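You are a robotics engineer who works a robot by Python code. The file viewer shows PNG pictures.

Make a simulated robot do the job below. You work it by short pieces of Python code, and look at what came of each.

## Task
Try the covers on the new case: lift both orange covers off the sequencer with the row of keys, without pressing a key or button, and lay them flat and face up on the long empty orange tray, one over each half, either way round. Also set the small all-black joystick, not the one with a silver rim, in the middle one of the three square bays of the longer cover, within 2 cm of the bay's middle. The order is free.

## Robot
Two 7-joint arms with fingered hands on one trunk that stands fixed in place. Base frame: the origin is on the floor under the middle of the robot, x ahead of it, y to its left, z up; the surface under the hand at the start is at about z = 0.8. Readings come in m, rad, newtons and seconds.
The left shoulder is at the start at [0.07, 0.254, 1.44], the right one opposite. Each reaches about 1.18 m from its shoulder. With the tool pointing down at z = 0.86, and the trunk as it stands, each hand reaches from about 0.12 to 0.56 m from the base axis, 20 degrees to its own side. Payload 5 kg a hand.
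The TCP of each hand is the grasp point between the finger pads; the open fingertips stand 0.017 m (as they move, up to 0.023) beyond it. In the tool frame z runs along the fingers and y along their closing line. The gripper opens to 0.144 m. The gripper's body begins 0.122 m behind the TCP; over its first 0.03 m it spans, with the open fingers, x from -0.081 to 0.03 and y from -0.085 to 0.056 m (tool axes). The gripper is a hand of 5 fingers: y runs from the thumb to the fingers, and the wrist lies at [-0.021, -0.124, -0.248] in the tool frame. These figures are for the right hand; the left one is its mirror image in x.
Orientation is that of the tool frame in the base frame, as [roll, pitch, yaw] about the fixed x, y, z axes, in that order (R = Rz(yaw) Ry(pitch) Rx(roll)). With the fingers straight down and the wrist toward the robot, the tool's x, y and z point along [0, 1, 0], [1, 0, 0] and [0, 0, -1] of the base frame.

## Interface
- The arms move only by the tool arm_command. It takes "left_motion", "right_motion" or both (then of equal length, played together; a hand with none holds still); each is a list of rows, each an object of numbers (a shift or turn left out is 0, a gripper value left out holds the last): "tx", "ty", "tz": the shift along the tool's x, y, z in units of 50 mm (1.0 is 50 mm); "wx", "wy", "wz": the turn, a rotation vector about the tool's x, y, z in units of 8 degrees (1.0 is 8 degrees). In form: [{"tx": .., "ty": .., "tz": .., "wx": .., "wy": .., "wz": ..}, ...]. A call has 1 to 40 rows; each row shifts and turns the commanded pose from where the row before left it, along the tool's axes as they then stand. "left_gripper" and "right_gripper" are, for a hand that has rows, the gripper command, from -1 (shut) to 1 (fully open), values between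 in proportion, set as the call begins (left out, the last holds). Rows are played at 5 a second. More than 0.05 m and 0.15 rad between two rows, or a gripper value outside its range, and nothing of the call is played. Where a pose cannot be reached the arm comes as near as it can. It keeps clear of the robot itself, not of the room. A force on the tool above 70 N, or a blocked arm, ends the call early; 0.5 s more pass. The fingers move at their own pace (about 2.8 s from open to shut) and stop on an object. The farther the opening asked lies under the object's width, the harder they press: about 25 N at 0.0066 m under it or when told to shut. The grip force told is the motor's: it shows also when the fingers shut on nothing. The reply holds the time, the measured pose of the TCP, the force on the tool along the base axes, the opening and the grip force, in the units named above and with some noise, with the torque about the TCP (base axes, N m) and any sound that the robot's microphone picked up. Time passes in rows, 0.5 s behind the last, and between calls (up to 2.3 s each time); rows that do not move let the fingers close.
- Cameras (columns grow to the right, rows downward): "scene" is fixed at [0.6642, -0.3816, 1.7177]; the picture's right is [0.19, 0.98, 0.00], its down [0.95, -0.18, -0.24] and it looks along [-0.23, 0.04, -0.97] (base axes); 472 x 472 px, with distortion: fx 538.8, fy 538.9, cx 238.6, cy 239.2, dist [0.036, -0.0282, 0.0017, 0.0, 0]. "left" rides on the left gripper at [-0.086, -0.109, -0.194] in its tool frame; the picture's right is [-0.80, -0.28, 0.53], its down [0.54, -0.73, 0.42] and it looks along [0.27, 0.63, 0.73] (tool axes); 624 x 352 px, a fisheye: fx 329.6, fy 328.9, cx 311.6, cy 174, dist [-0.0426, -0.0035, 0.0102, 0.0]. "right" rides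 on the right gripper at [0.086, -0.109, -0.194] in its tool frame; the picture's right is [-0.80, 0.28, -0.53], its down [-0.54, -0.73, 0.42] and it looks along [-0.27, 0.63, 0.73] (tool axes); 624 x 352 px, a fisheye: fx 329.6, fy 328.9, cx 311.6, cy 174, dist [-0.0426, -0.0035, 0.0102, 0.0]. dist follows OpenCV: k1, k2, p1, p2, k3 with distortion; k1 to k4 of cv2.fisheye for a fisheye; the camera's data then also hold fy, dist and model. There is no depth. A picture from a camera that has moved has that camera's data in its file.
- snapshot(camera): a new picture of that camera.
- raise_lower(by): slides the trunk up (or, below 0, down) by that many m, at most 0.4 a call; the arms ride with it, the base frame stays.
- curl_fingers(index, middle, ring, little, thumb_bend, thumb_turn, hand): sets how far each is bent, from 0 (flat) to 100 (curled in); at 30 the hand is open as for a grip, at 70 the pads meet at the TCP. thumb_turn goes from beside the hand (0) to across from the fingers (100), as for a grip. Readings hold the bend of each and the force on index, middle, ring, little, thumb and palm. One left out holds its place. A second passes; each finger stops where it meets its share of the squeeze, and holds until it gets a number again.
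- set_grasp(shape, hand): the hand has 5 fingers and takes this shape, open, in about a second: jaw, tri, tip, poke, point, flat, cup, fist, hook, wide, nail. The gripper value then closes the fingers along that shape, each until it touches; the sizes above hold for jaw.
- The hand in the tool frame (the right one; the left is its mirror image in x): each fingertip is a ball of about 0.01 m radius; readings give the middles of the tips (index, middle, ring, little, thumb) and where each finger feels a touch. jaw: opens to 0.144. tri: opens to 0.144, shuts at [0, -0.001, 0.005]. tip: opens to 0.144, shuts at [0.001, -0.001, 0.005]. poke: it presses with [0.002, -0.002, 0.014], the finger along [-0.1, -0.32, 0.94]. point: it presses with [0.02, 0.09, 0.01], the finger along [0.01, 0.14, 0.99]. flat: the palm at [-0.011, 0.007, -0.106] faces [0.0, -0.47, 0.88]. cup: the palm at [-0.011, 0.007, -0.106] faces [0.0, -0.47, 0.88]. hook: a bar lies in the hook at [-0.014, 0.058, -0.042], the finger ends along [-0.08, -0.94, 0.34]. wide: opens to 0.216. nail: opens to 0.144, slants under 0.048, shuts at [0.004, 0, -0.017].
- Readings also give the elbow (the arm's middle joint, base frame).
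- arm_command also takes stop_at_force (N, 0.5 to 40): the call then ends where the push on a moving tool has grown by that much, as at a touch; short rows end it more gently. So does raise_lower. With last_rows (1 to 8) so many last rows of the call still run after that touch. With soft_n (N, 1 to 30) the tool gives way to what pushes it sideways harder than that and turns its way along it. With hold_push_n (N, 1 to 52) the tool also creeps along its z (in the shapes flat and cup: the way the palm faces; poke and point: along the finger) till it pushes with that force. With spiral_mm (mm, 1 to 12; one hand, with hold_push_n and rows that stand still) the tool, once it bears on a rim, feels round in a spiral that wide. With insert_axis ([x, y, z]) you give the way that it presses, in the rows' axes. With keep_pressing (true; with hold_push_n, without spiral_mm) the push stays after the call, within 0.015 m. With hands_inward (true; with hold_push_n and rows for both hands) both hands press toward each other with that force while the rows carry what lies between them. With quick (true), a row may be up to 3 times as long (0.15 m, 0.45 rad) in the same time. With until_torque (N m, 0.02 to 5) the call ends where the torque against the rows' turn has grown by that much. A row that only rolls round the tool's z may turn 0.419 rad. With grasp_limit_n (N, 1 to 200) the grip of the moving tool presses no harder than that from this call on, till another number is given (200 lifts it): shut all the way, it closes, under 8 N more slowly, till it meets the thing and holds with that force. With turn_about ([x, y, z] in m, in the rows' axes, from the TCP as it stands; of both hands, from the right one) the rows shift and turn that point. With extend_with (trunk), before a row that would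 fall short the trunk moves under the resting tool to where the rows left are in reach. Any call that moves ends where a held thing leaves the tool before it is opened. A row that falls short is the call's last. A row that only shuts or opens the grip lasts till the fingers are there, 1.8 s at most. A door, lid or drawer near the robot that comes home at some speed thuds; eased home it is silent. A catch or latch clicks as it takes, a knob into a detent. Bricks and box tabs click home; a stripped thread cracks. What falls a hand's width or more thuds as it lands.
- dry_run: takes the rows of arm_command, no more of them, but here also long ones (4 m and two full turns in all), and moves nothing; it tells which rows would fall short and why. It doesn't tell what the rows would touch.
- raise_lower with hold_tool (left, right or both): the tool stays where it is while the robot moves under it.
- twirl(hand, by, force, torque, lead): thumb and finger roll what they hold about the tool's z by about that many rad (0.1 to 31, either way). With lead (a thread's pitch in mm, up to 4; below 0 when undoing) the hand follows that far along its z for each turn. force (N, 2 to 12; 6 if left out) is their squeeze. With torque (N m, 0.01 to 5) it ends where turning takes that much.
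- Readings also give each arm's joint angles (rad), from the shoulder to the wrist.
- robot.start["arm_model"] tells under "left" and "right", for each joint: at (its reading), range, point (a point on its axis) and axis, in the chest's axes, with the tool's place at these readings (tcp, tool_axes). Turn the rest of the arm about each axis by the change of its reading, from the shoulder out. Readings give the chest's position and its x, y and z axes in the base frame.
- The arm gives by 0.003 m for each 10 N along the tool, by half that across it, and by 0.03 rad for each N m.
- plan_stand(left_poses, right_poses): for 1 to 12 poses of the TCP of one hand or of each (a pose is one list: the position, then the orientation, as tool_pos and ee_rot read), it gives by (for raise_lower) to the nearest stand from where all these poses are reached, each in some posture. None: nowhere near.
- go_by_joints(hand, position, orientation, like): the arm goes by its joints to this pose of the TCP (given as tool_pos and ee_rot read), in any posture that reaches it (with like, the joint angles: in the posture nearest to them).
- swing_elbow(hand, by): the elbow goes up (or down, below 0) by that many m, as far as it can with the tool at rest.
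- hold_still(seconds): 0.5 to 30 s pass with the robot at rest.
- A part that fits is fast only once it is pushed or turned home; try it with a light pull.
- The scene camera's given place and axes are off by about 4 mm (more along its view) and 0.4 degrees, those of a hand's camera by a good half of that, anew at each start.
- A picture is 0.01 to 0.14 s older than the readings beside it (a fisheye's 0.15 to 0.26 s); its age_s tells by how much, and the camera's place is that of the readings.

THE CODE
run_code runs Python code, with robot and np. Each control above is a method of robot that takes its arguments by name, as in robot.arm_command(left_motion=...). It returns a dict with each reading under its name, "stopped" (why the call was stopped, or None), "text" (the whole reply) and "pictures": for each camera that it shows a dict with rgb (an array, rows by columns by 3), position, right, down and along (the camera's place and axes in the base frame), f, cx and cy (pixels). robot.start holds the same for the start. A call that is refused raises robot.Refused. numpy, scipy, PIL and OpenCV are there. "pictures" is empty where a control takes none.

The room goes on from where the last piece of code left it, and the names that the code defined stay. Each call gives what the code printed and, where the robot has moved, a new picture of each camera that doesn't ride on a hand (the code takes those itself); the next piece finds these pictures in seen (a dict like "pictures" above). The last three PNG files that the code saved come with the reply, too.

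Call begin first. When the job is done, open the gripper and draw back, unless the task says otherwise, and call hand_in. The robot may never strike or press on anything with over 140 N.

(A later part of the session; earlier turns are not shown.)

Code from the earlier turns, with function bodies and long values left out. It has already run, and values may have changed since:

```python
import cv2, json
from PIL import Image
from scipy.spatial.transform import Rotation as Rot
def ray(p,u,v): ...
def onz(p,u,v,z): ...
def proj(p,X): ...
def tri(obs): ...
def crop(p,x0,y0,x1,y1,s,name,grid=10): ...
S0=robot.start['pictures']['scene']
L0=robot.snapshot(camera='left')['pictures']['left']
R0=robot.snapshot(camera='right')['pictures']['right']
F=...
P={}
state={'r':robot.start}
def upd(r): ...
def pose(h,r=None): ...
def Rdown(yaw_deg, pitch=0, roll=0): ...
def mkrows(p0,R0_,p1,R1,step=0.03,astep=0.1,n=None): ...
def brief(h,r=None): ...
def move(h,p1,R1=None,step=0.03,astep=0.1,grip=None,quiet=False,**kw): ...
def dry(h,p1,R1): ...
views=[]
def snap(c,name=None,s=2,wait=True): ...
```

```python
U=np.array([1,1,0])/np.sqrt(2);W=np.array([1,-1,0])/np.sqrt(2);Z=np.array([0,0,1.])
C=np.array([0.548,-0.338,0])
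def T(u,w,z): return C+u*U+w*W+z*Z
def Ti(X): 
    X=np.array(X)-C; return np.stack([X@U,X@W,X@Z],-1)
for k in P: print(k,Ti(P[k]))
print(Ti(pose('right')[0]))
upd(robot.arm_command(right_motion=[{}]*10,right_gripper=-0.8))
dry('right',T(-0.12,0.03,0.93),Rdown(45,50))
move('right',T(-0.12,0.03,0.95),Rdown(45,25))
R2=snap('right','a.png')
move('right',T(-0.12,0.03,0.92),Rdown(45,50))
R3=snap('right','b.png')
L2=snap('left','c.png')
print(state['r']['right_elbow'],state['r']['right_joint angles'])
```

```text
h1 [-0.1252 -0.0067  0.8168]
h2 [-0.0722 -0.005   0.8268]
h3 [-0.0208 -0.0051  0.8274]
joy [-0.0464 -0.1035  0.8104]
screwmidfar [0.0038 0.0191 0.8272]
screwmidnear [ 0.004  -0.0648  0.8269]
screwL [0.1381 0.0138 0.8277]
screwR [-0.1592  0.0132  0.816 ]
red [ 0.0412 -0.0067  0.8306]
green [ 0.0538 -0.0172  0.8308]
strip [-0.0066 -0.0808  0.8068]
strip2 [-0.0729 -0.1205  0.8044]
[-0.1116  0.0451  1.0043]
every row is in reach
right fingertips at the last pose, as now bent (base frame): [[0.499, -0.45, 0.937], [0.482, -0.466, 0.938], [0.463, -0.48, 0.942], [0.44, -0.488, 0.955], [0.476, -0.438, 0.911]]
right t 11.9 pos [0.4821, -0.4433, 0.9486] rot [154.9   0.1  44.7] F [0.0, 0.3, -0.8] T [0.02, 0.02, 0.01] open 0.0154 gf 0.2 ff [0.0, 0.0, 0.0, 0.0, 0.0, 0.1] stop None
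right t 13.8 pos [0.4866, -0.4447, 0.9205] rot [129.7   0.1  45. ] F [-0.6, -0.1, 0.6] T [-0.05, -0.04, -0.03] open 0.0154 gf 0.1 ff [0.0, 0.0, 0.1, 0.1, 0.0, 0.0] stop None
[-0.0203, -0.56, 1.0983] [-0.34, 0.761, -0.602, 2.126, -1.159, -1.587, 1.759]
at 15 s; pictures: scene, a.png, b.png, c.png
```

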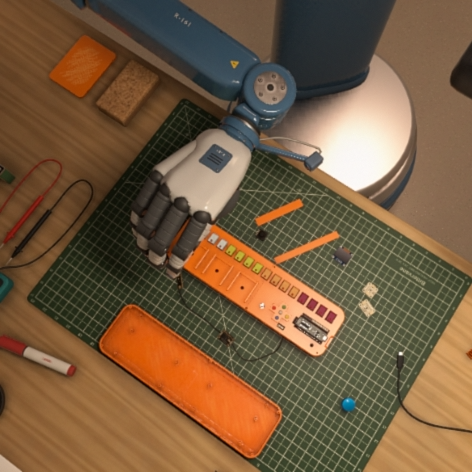

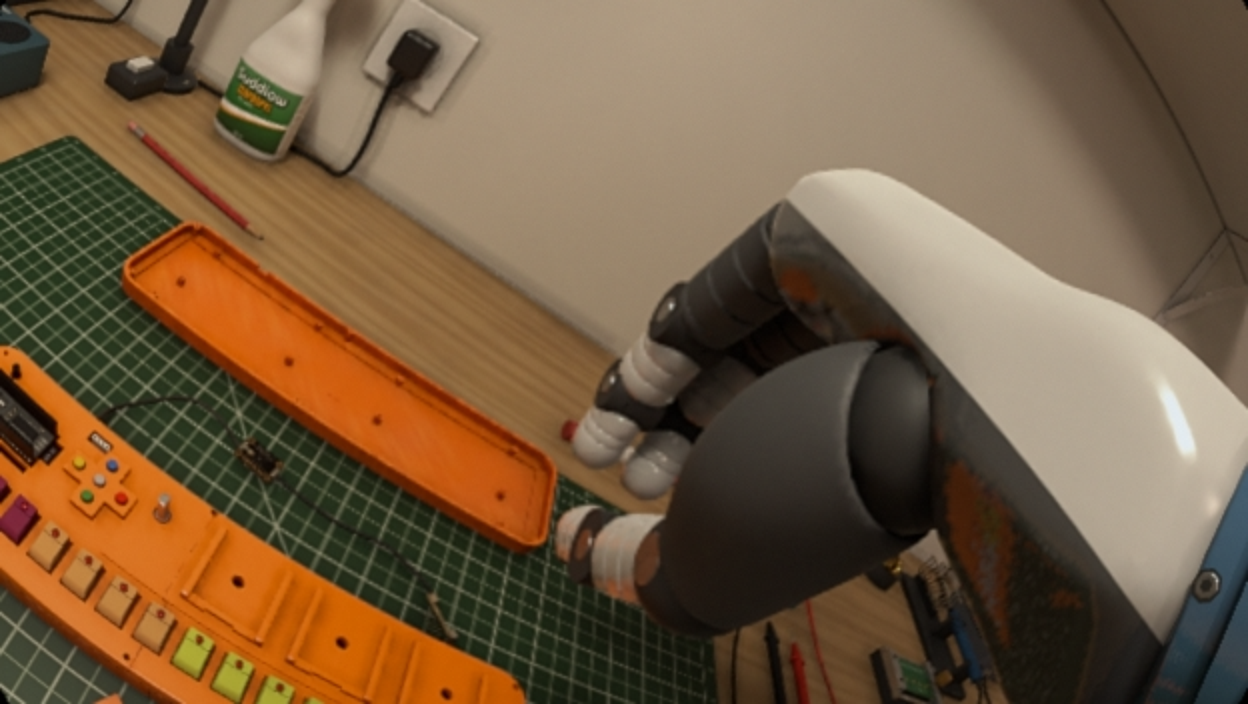

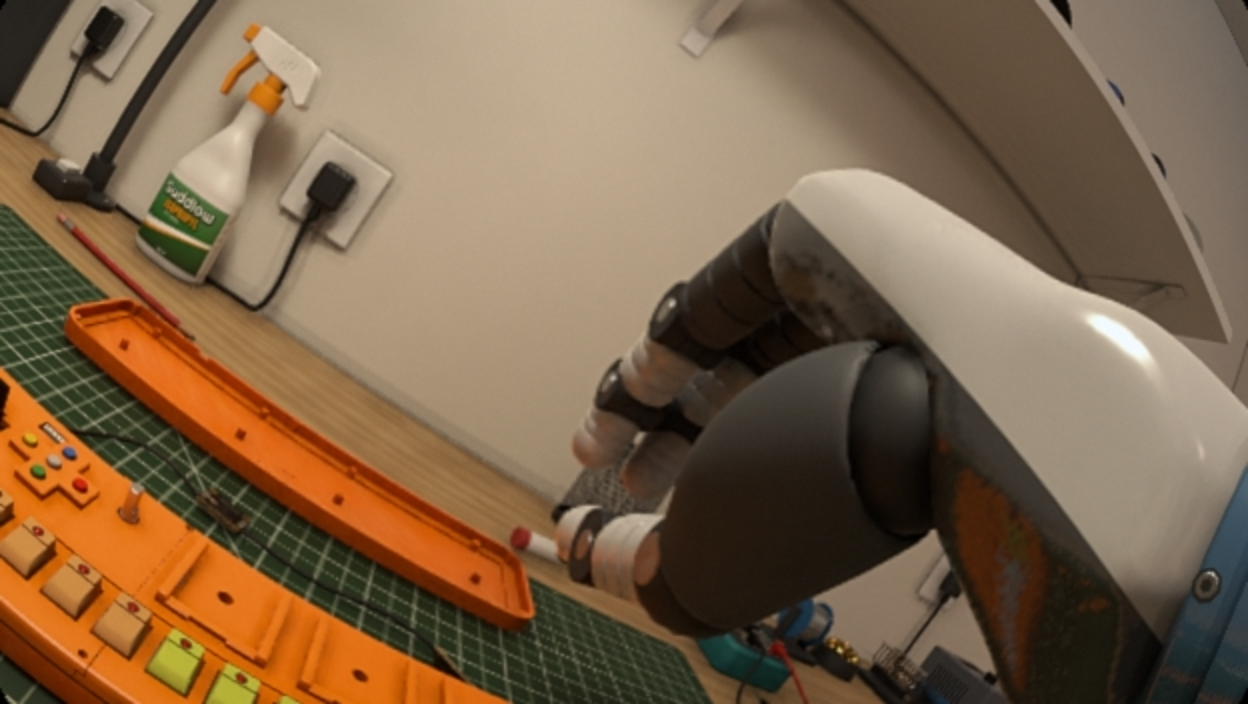

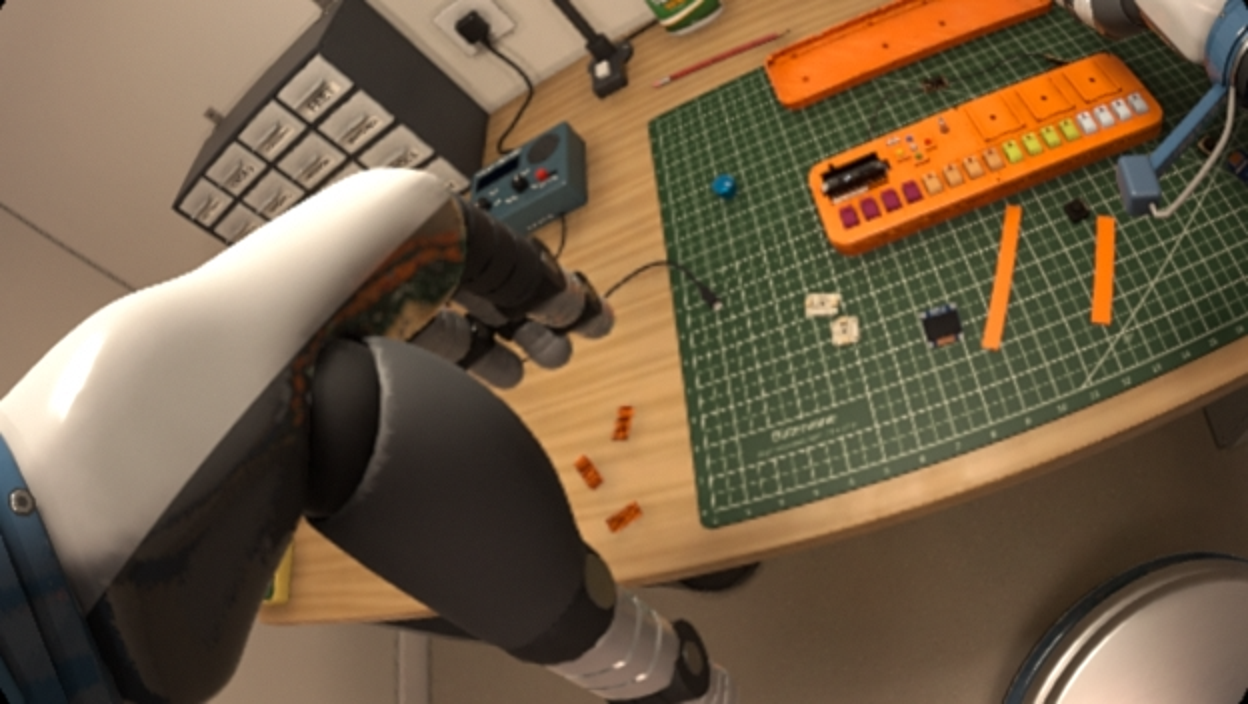

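```python
dry('right',T(-0.14,-0.04,0.89),Rdown(45,45))
move('right',T(-0.14,-0.04,0.895),Rdown(45,45))
R4=snap('right','a.png')
crop(R4,0,180,320,352,4,'b.png')
print(state['r']['right_elbow'],state['r']['right_joint angles'],Ti(R4['position']))
```

```text
every row is in reach
right fingertips at the last pose, as now bent (base frame): [[0.437, -0.416, 0.897], [0.42, -0.431, 0.897], [0.401, -0.446, 0.901], [0.378, -0.454, 0.916], [0.412, -0.402, 0.872]]
right t 16.3 pos [0.4197, -0.4109, 0.8917] rot [134.9   0.   45.1] F [0.1, 0.6, -0.1] T [0.0, 0.02, 0.0] open 0.0154 gf 0.2 ff [0.0, 0.0, 0.0, 0.0, 0.0, 0.0] stop None
[-0.0537, -0.5553, 1.1014] [-0.438, 0.737, -0.651, 2.175, -1.189, -1.627, 1.784] [-0.0562 -0.2558  0.951 ]
at 17 s; pictures: scene, a.png, b.png
```

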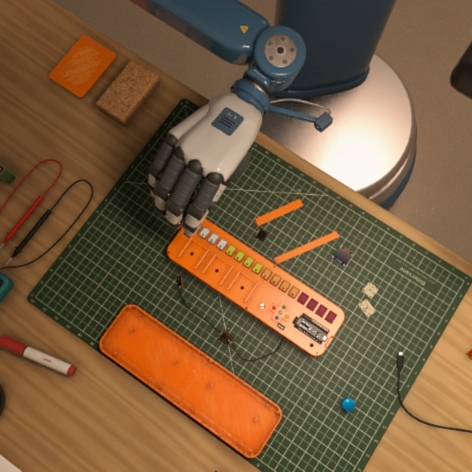

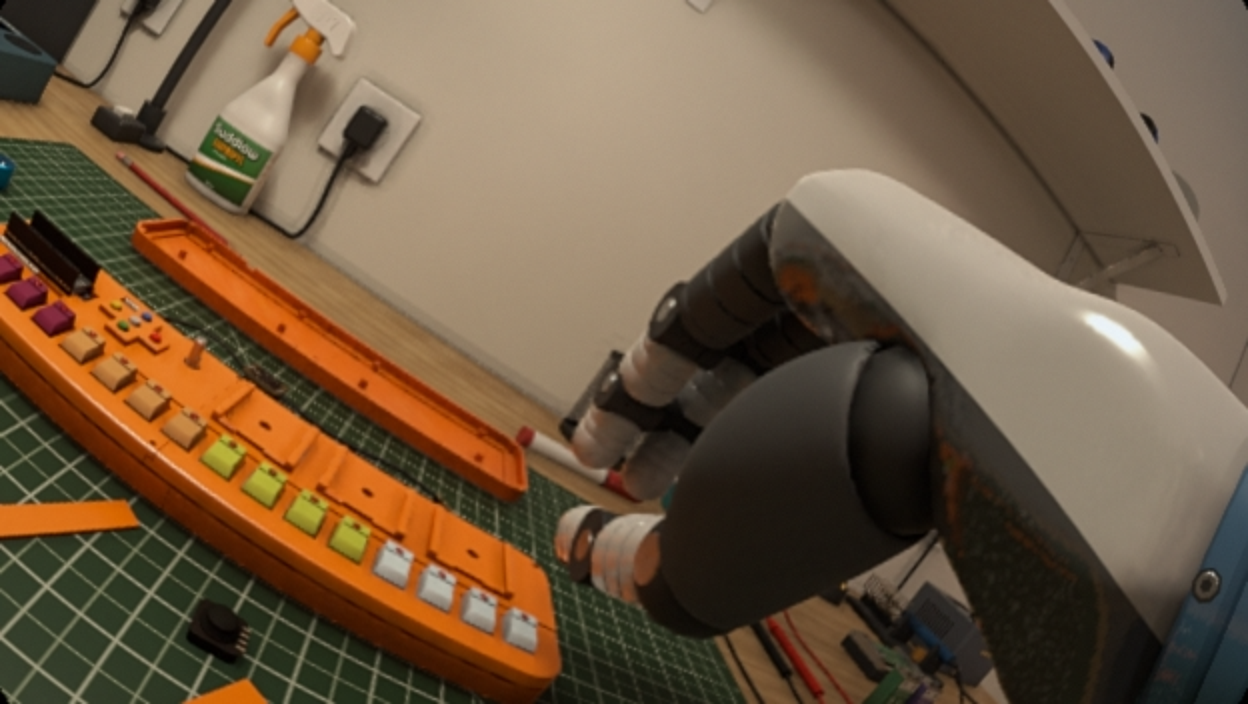

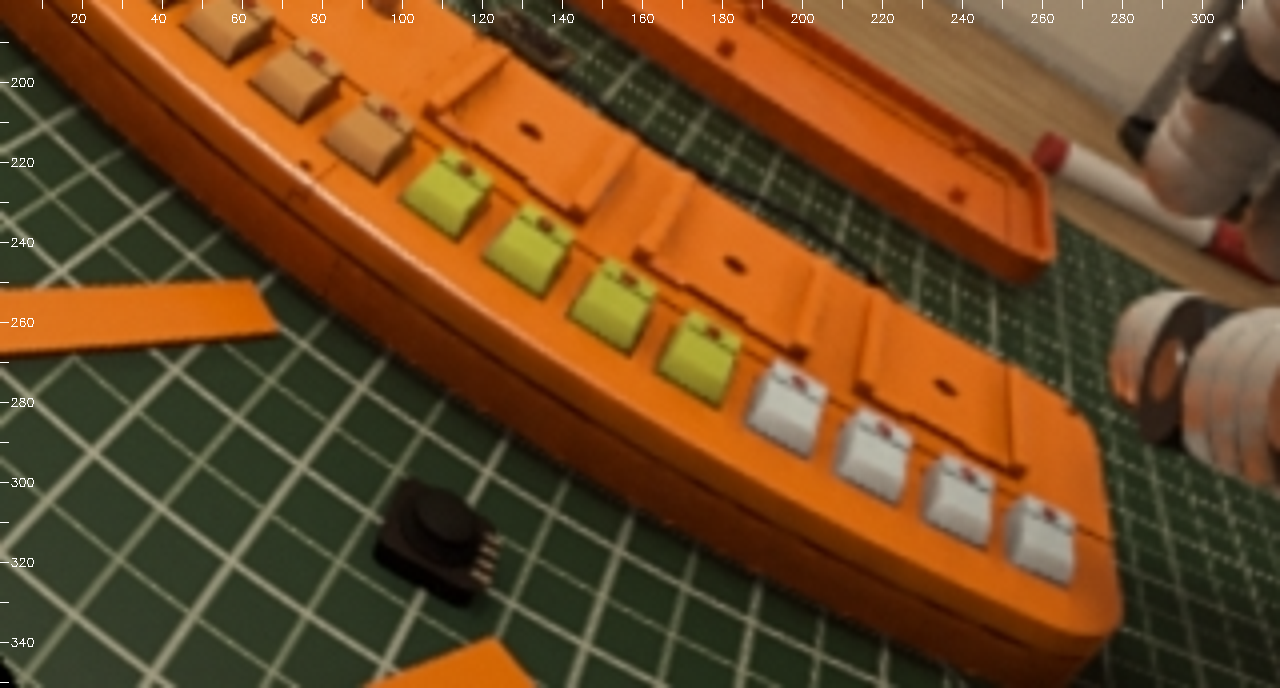

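```python
move('right',T(-0.14,-0.04,0.92),Rdown(45,35))
move('right',T(-0.16,0.0,0.91),Rdown(85,30))
R5=snap('right','a.png')
print(state['r']['right_elbow'],state['r']['right_joint angles'],Ti(R5['position']))
move('right',T(-0.14,0.06,0.92),Rdown(90,5))
R6=snap('right','b.png')
print(state['r']['right_elbow'],state['r']['right_joint angles'],Ti(R6['position']))
move('right',T(-0.04,0.02,0.92),Rdown(45,5))
R7=snap('right','c.png')
print(state['r']['right_elbow'],state['r']['right_joint angles'],Ti(R7['position']))
```

```text
right t 17.7 pos [0.4185, -0.4079, 0.9217] rot [145.5   0.   45.1] F [-0.4, 0.8, 0.5] T [0.03, -0.01, 0.01] open 0.0154 gf 0.0 ff [0.1, 0.1, 0.0, 0.1, 0.0, 0.0] stop None
right t 20.5 pos [0.4377, -0.4517, 0.9108] rot [149.8   0.3  85. ] F [0.4, -0.8, 0.9] T [0.02, 0.04, 0.02] open 0.0154 gf 0.0 ff [0.1, 0.0, 0.1, 0.0, 0.1, 0.1] stop None
[0.0519, -0.7204, 1.3745] [-0.714, 1.468, -0.473, 2.276, -0.967, -1.049, 2.178] [-0.214  -0.2007  1.0225]
right t 22.5 pos [0.4916, -0.4769, 0.9181] rot [174.9  -0.2  90.1] F [-0.4, 0.5, 0.3] T [-0.01, 0.0, -0.01] open 0.0154 gf 0.0 ff [0.0, 0.0, 0.0, 0.1, 0.0, 0.0] stop None
[0.1448, -0.7174, 1.4766] [-0.677, 1.747, -0.232, 2.229, -0.138, -0.634, 1.854] [-0.1696 -0.0913  1.1023]
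right t 25.9 pos [0.5339, -0.3815, 0.9227] rot [174.9   0.1  44.7] F [0.1, 0.0, 0.5] T [-0.04, 0.02, 0.0] open 0.0154 gf 0.2 ff [0.1, 0.1, 0.1, 0.0, 0.0, 0.1] stop None
[0.1015, -0.5888, 1.1126] [-0.005, 0.833, -0.48, 2.274, -0.019, -1.717, 1.478] [ 0.0446 -0.1051  1.1058]
at 26 s; pictures: scene, a.png, b.png, c.png
```

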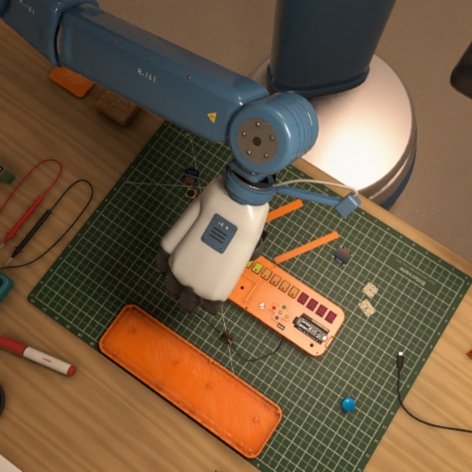

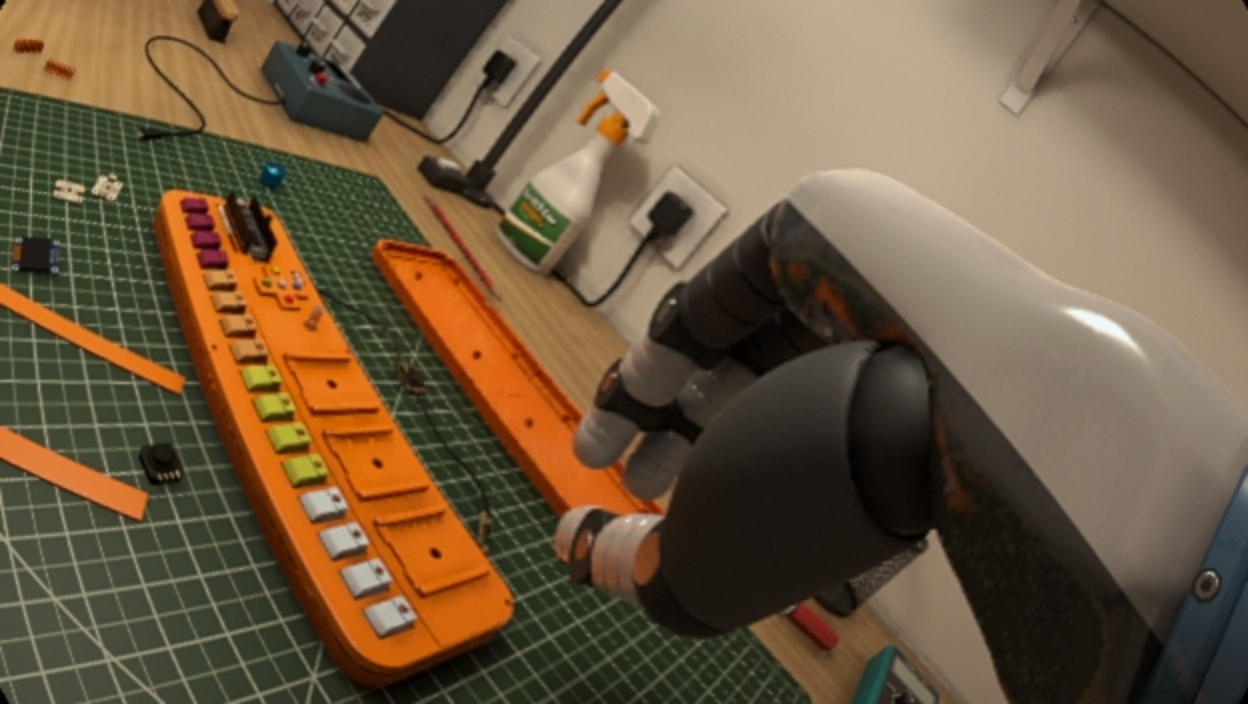

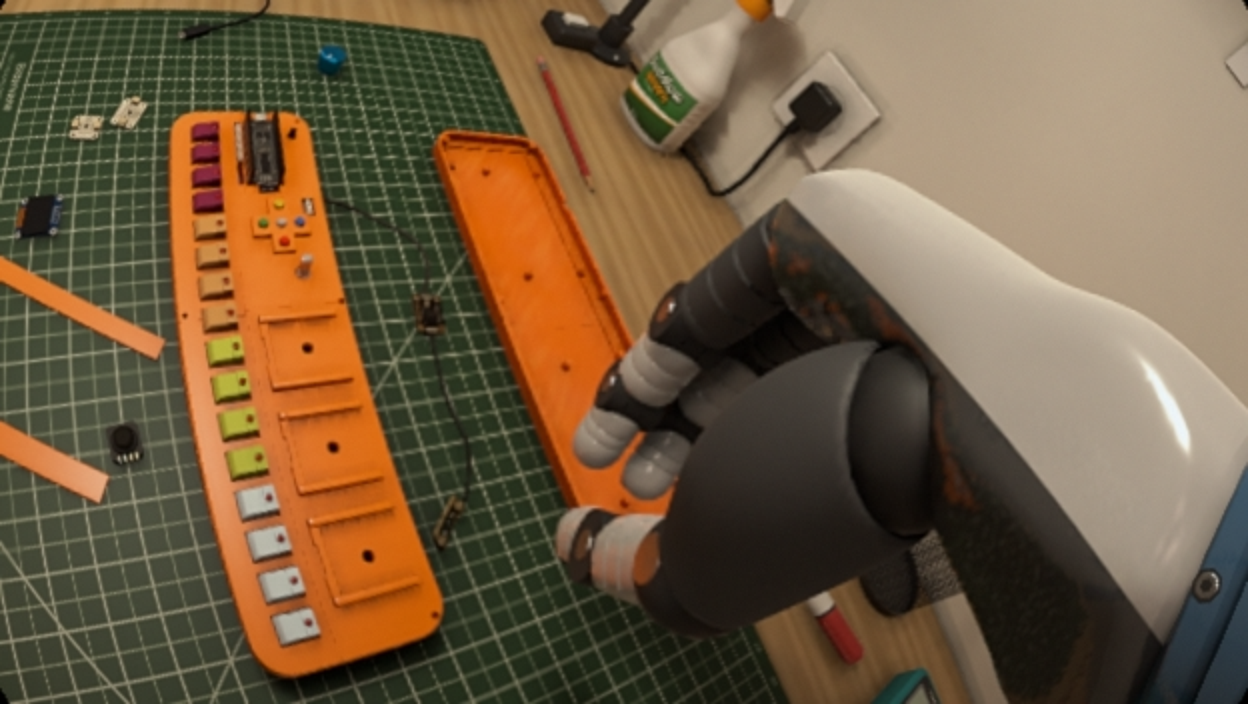

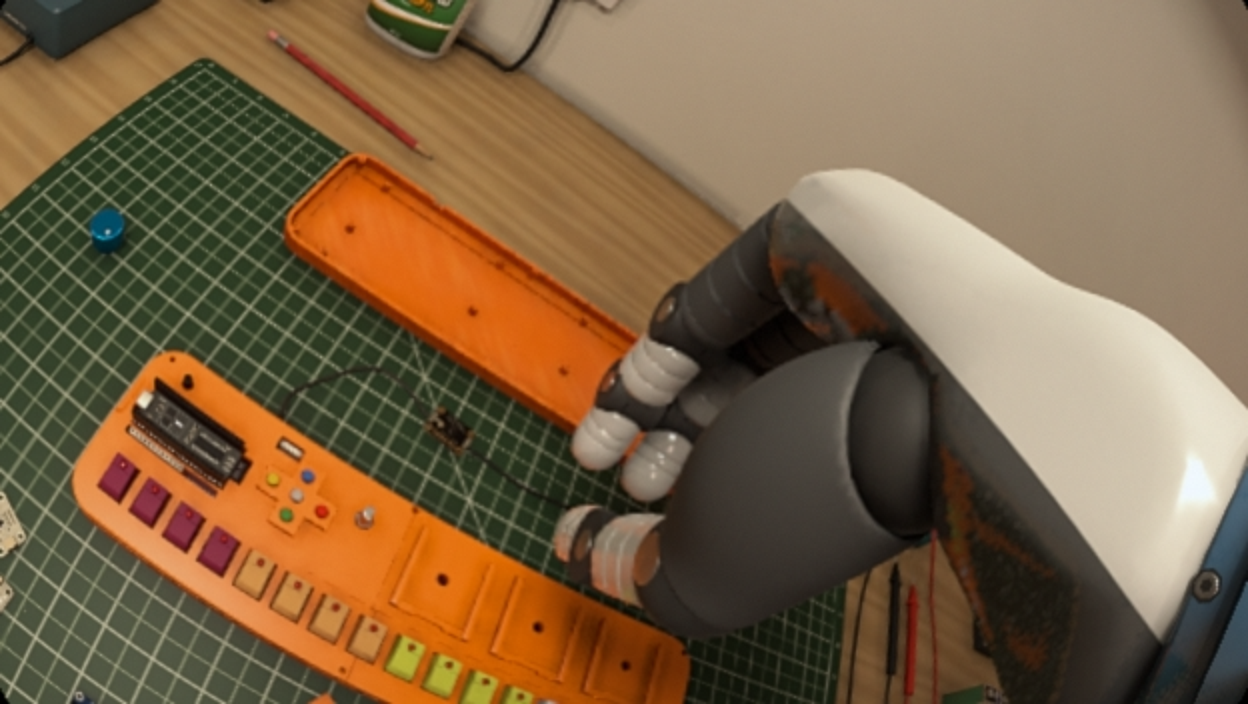

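```python
crop(R5,120,220,280,352,8,'a.png')
crop(R3,0,200,200,352,7,'b.png')
def rect(p,z,u0=-0.33,u1=0.3,w0=-0.26,w1=0.22,res=0.0005):
    us=np.arange(u1,u0,-res);ws=np.arange(w1,w0,-res)
    uu,ww=np.meshgrid(us,ws)
    X=C+uu[...,None]*U+ww[...,None]*W+z*Z
    uv=proj(p,X.reshape(-1,3)).reshape(uu.shape+(2,)).astype(np.float32)
    return cv2.remap(p['rgb'],uv[...,0],uv[...,1],cv2.INTER_CUBIC)
Image.fromarray(rect(R6,0.802)).save('c.png')
```

```text
at 26 s; pictures: a.png, b.png, c.png
```

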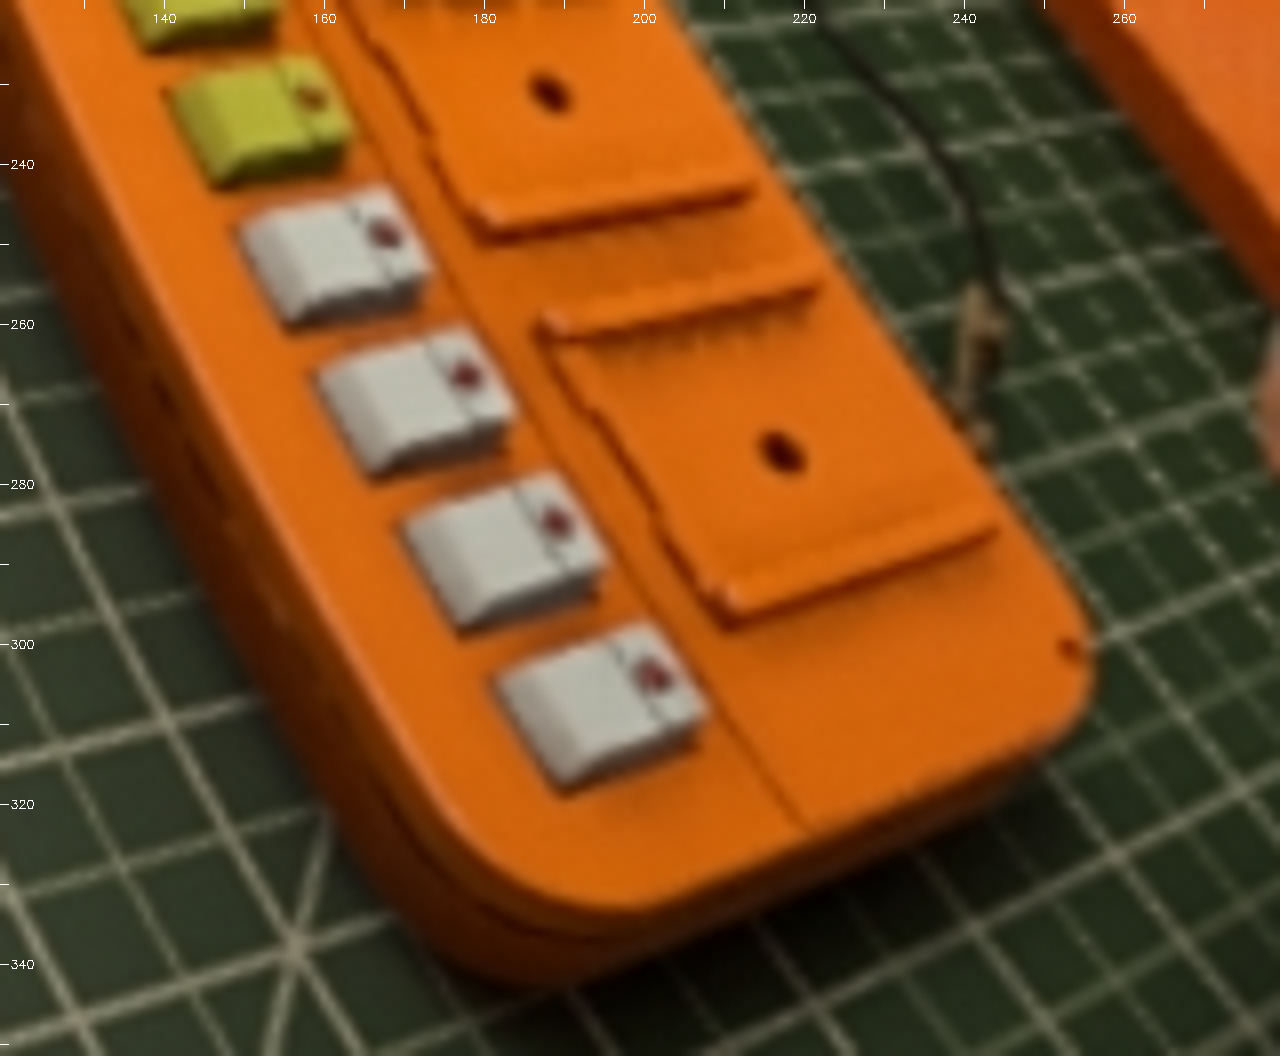

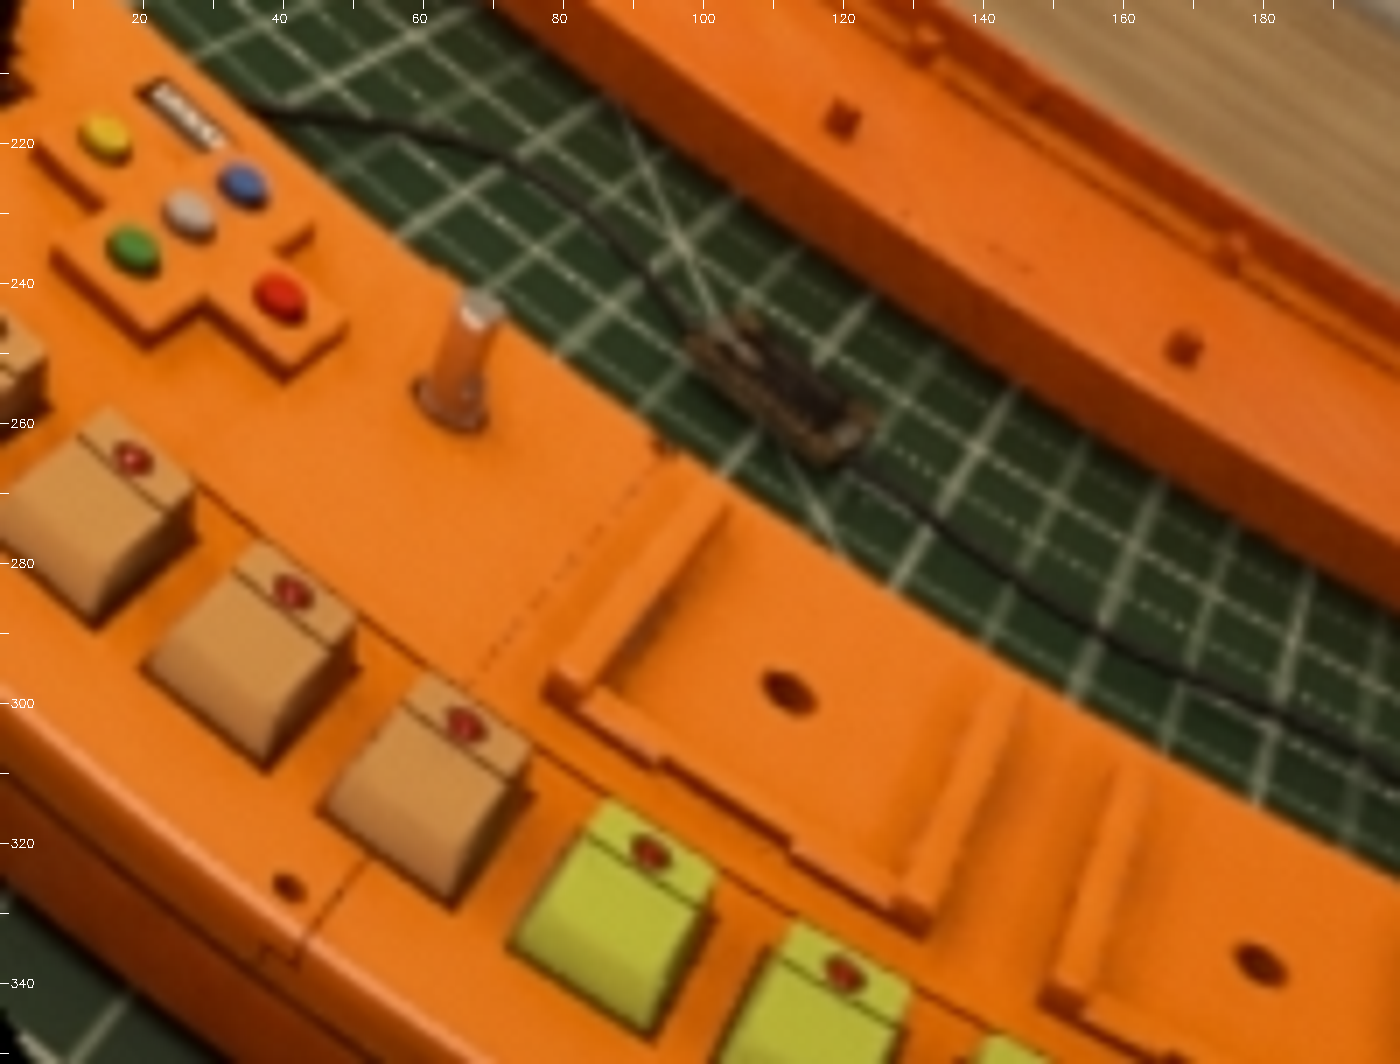

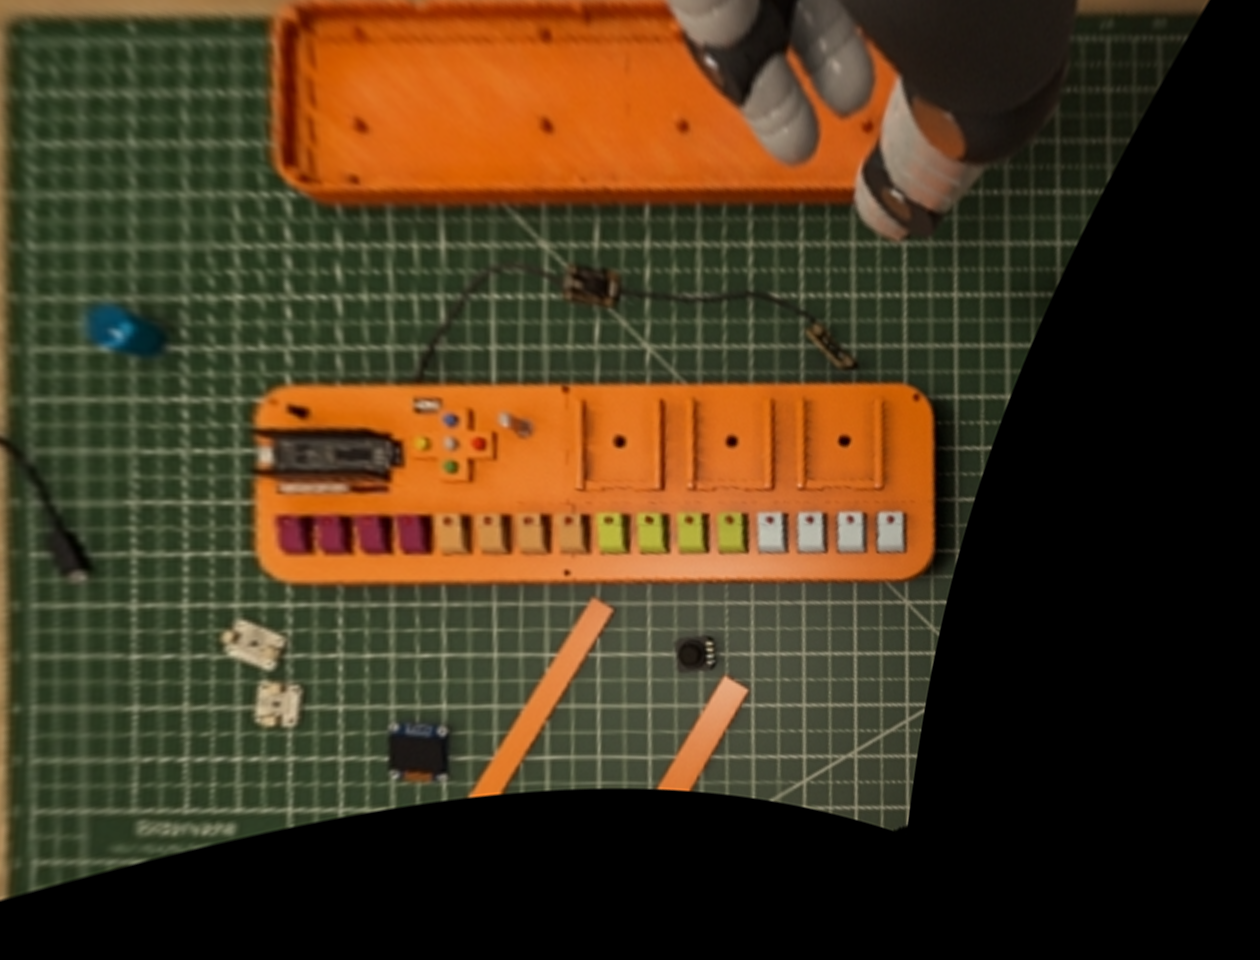

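```python
move('right',T(-0.25,0.02,1.0),Rdown(45,5))
R8=snap('right')
dry('left',T(0.22,-0.02,0.92),Rdown(45,10))
move('left',T(0.22,-0.04,0.98),Rdown(45,5))
L3=snap('left','a.png')
move('left',T(0.20,-0.04,0.90),Rdown(45,40))
L4=snap('left','b.png')
print(state['r']['left_elbow'],state['r']['left_joint angles'],Ti(L4['position']))
move('left',T(0.18,0.04,0.92),Rdown(15,15))
L5=snap('left','c.png')
print(state['r']['left_elbow'],state['r']['left_joint angles'],Ti(L5['position']))
```

```text
right t 29.4 pos [0.4028, -0.516, 0.9895] rot [175.1   0.3  45. ] F [-0.8, 0.2, -0.8] T [-0.03, 0.01, 0.01] open 0.0154 gf 0.1 ff [0.1, 0.0, 0.0, 0.1, 0.0, 0.1] stop None
every row is in reach
left fingertips at the last pose, as now bent (base frame): [[0.741, -0.232, 0.931], [0.76, -0.215, 0.93], [0.776, -0.199, 0.936], [0.786, -0.178, 0.962], [0.633, -0.111, 0.904]]
left t 32.2 pos [0.6772, -0.1552, 0.9818] rot [175.7   0.2  45. ] F [0.3, -0.1, 1.1] T [-0.01, 0.0, -0.03] open 0.1438 gf 0.0 ff [0.0, 0.0, 0.0, 0.0, 0.1, 0.0] stop None
left t 35.0 pos [0.6605, -0.1678, 0.898] rot [140.   -0.2  44.7] F [-0.8, -0.1, -0.3] T [-0.03, 0.0, 0.0] open 0.1438 gf 0.1 ff [0.0, 0.0, 0.0, 0.0, 0.0, 0.1] stop None
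[0.1939, 0.3462, 0.9996] [0.227, 0.251, -0.827, 1.709, 0.19, -0.33, 0.148] [ 0.115  -0.2485  0.9773]
left t 37.4 pos [0.7057, -0.2378, 0.9211] rot [165.2  -0.3  15. ] F [0.3, 0.1, -0.1] T [0.03, -0.02, -0.02] open 0.1438 gf 0.0 ff [0.0, 0.0, 0.1, 0.0, 0.1, 0.0] stop None
[0.4662, 0.3232, 1.1946] [1.002, 0.222, -1.426, 1.368, 1.264, -0.578, -0.312] [ 0.1827 -0.1383  1.08  ]
at 38 s; pictures: scene, a.png, b.png, c.png
```

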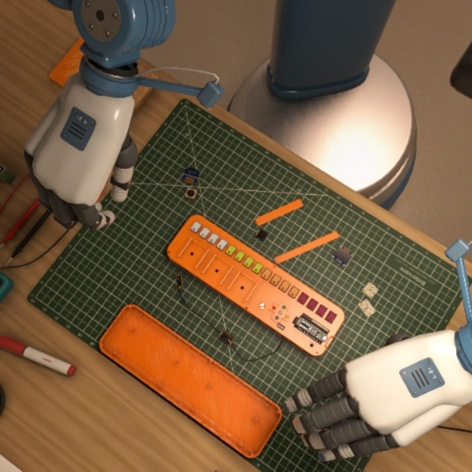

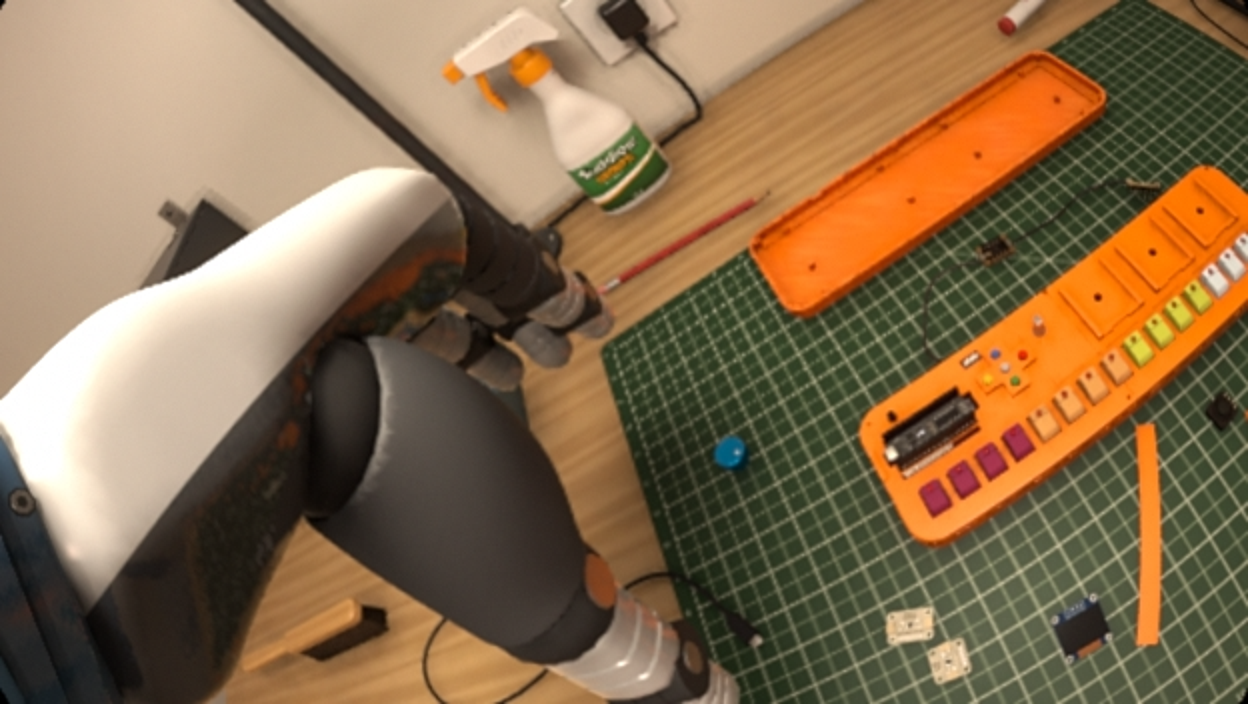

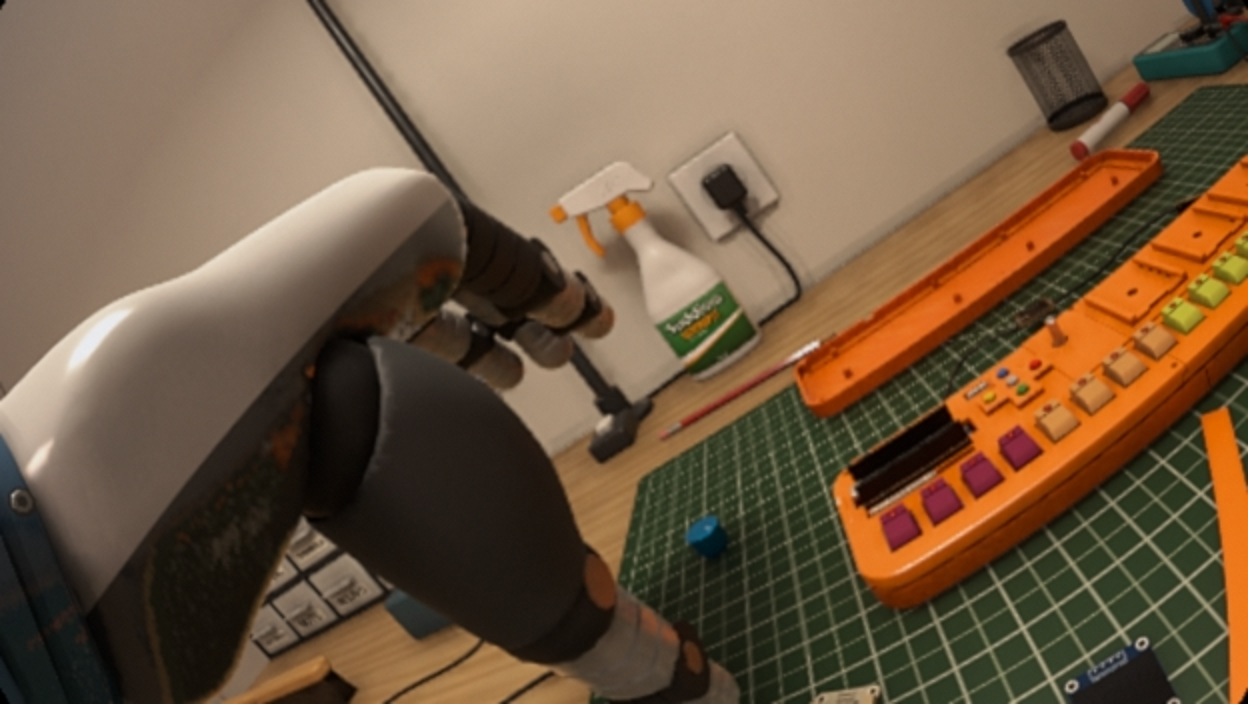

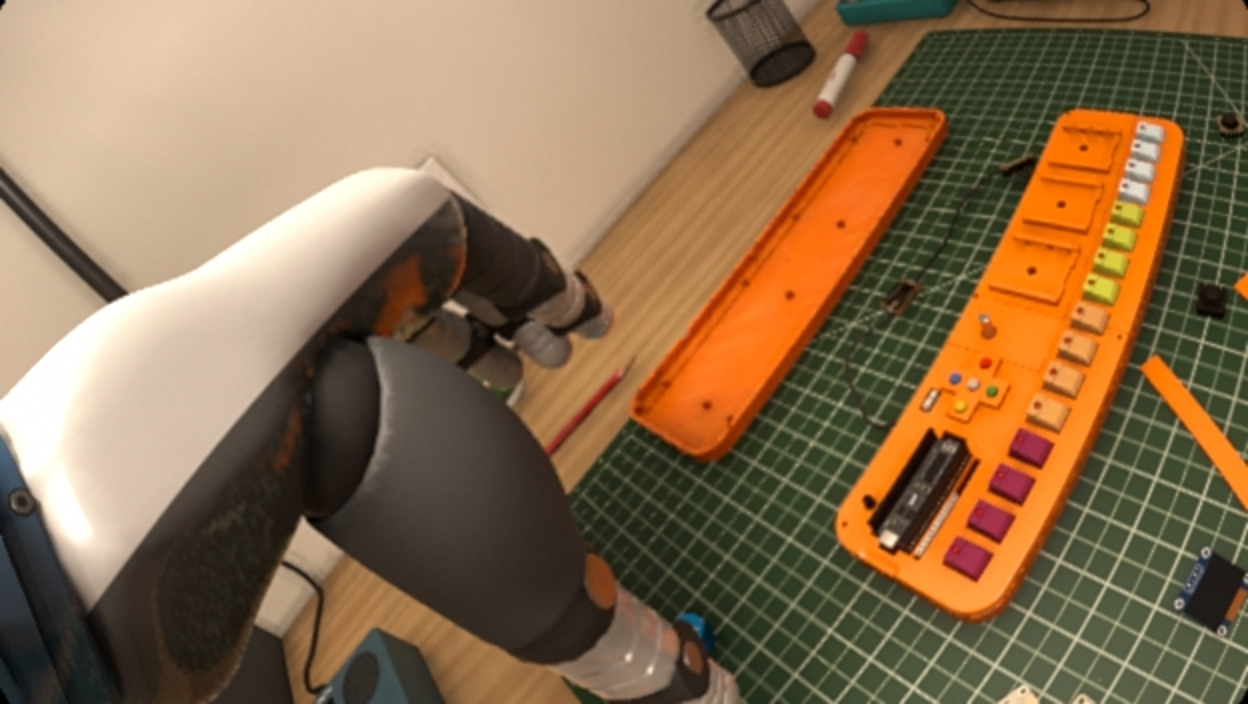

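```python
from scipy.optimize import least_squares
from scipy import ndimage as ndi
print(state['r']['right_joint angles'],state['r']['right_tool_pos'])
def adj(p,d):
    # d: 3 shift + 3 rotvec in the camera's own axes
    M=np.stack([p['right'],p['down'],p['along']],1).astype(float)
    u_,s_,vt=np.linalg.svd(M);M=u_@vt
    M2=M@Rot.from_rotvec(d[3:6]).as_matrix()
    q=dict(p);q['position']=np.array(p['position'])+M@d[:3];q['right'],q['down'],q['along']=M2[:,0],M2[:,1],M2[:,2]
    return q
def gridpts(g,I,J):
    u0,w0,th,pit,z=g
    a=I*pit;b=J*pit
    return C+(u0+a*np.cos(th)-b*np.sin(th))[:,None]*U+(w0+a*np.sin(th)+b*np.cos(th))[:,None]*W+z*Z
res=0.0005
yy,xx=np.mgrid[-16:17,-16:17]
tmpl=np.maximum(np.exp(-xx**2/(2*1.6**2)),np.exp(-yy**2/(2*1.6**2))).astype(np.float32)
def detect(p,g,rad=14):
    im=rect(p,g[4]).astype(np.float32)
    gray=im[...,1]
    green=((im[...,1]>im[...,0]*1.0)&(im[...,1]>im[...,2]*1.15)&(im[...,1]>15))
    orange=(im[...,0]>im[...,1]*1.25)|(im.sum(-1)<20)
    out=[]
    for i in range(-12,13):
        for j in range(-10,10):
            X=gridpts(g,np.array([i]),np.array([j]))[0];t=Ti(X)
            cx=int(round((0.3-t[0])/res));cy=int(round((0.22-t[1])/res))
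            R_=16+rad
            if cx<R_ or cy<R_ or cx>=im.shape[1]-R_ or cy>=im.shape[0]-R_:continue
            sl=(slice(cy-R_,cy+R_+1),slice(cx-R_,cx+R_+1))
            if green[sl].mean()<0.5 or orange[sl].mean()>0.02:continue
            m=cv2.matchTemplate(gray[sl],tmpl-tmpl.mean(),cv2.TM_CCORR)
            mn=cv2.matchTemplate(gray[sl],tmpl,cv2.TM_CCOEFF_NORMED)
            y,x=np.unravel_index(m.argmax(),m.shape)
            if mn[y,x]<0.7 or min(x,y)==0 or max(x,y)==m.shape[0]-1:continue
            dx=0.5*(m[y,x-1]-m[y,x+1])/(m[y,x-1]-2*m[y,x]+m[y,x+1]);dy=0.5*(m[y-1,x]-m[y+1,x])/(m[y-1,x]-2*m[y,x]+m[y+1,x])
            px=cx+x+dx-rad;py=cy+y+dy-rad
            Xf=T(0.3-px*res,0.22-py*res,g[4])
            out.append((i,j,*proj(p,Xf)[0],*(Ti(Xf)-t)[:2]))
    return np.array(out)
g=np.array([0.3-598*res,0.22-602*res,0,0.0254,0.802])
allv=[S0]+views
for p in allv:
    o=detect(p,g,18)
    print(p['cam'],len(o),np.median(o[:,4:],0) if len(o) else '',np.std(o[:,4:],0) if len(o) else '')
```

```text
[-0.883, 1.075, 0.346, 2.519, 0.173, -1.443, 1.531] [0.4025, -0.5163, 0.9893]
scene 154 [0.0012 0.0052] [0.0012 0.0019]
left 104 [0.0045 0.0059] [0.0046 0.0038]
right 95 [ 0.0018 -0.0019] [0.0016 0.0009]
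left 88 [0.0005 0.0075] [0.0016 0.0035]
right 68 [0.0038 0.0004] [0.0018 0.0008]
right 39 [0.004  0.0009] [0.002  0.0002]
right 14 [ 0.002  -0.0035] [0.0009 0.0009]
left 60 [0.0015 0.0073] [0.0013 0.0039]
right 18 [ 0.0028 -0.0026] [0.0005 0.0005]
right 55 [ 0.0025 -0.0004] [0.0023 0.0007]
right 98 [ 0.0026 -0.0003] [0.0033 0.0012]
right 59 [0.0037 0.0007] [0.0025 0.0007]
right 71 [0.0027 0.0013] [0.0025 0.0004]
left 60 [0.0017 0.0077] [0.0015 0.0032]
left 27 [0.0057 0.0003] [0.0035 0.0053]
left 42 [-0.0028  0.0068] [0.0021 0.0039]
at 38 s; pictures: none, as the robot has not moved
```

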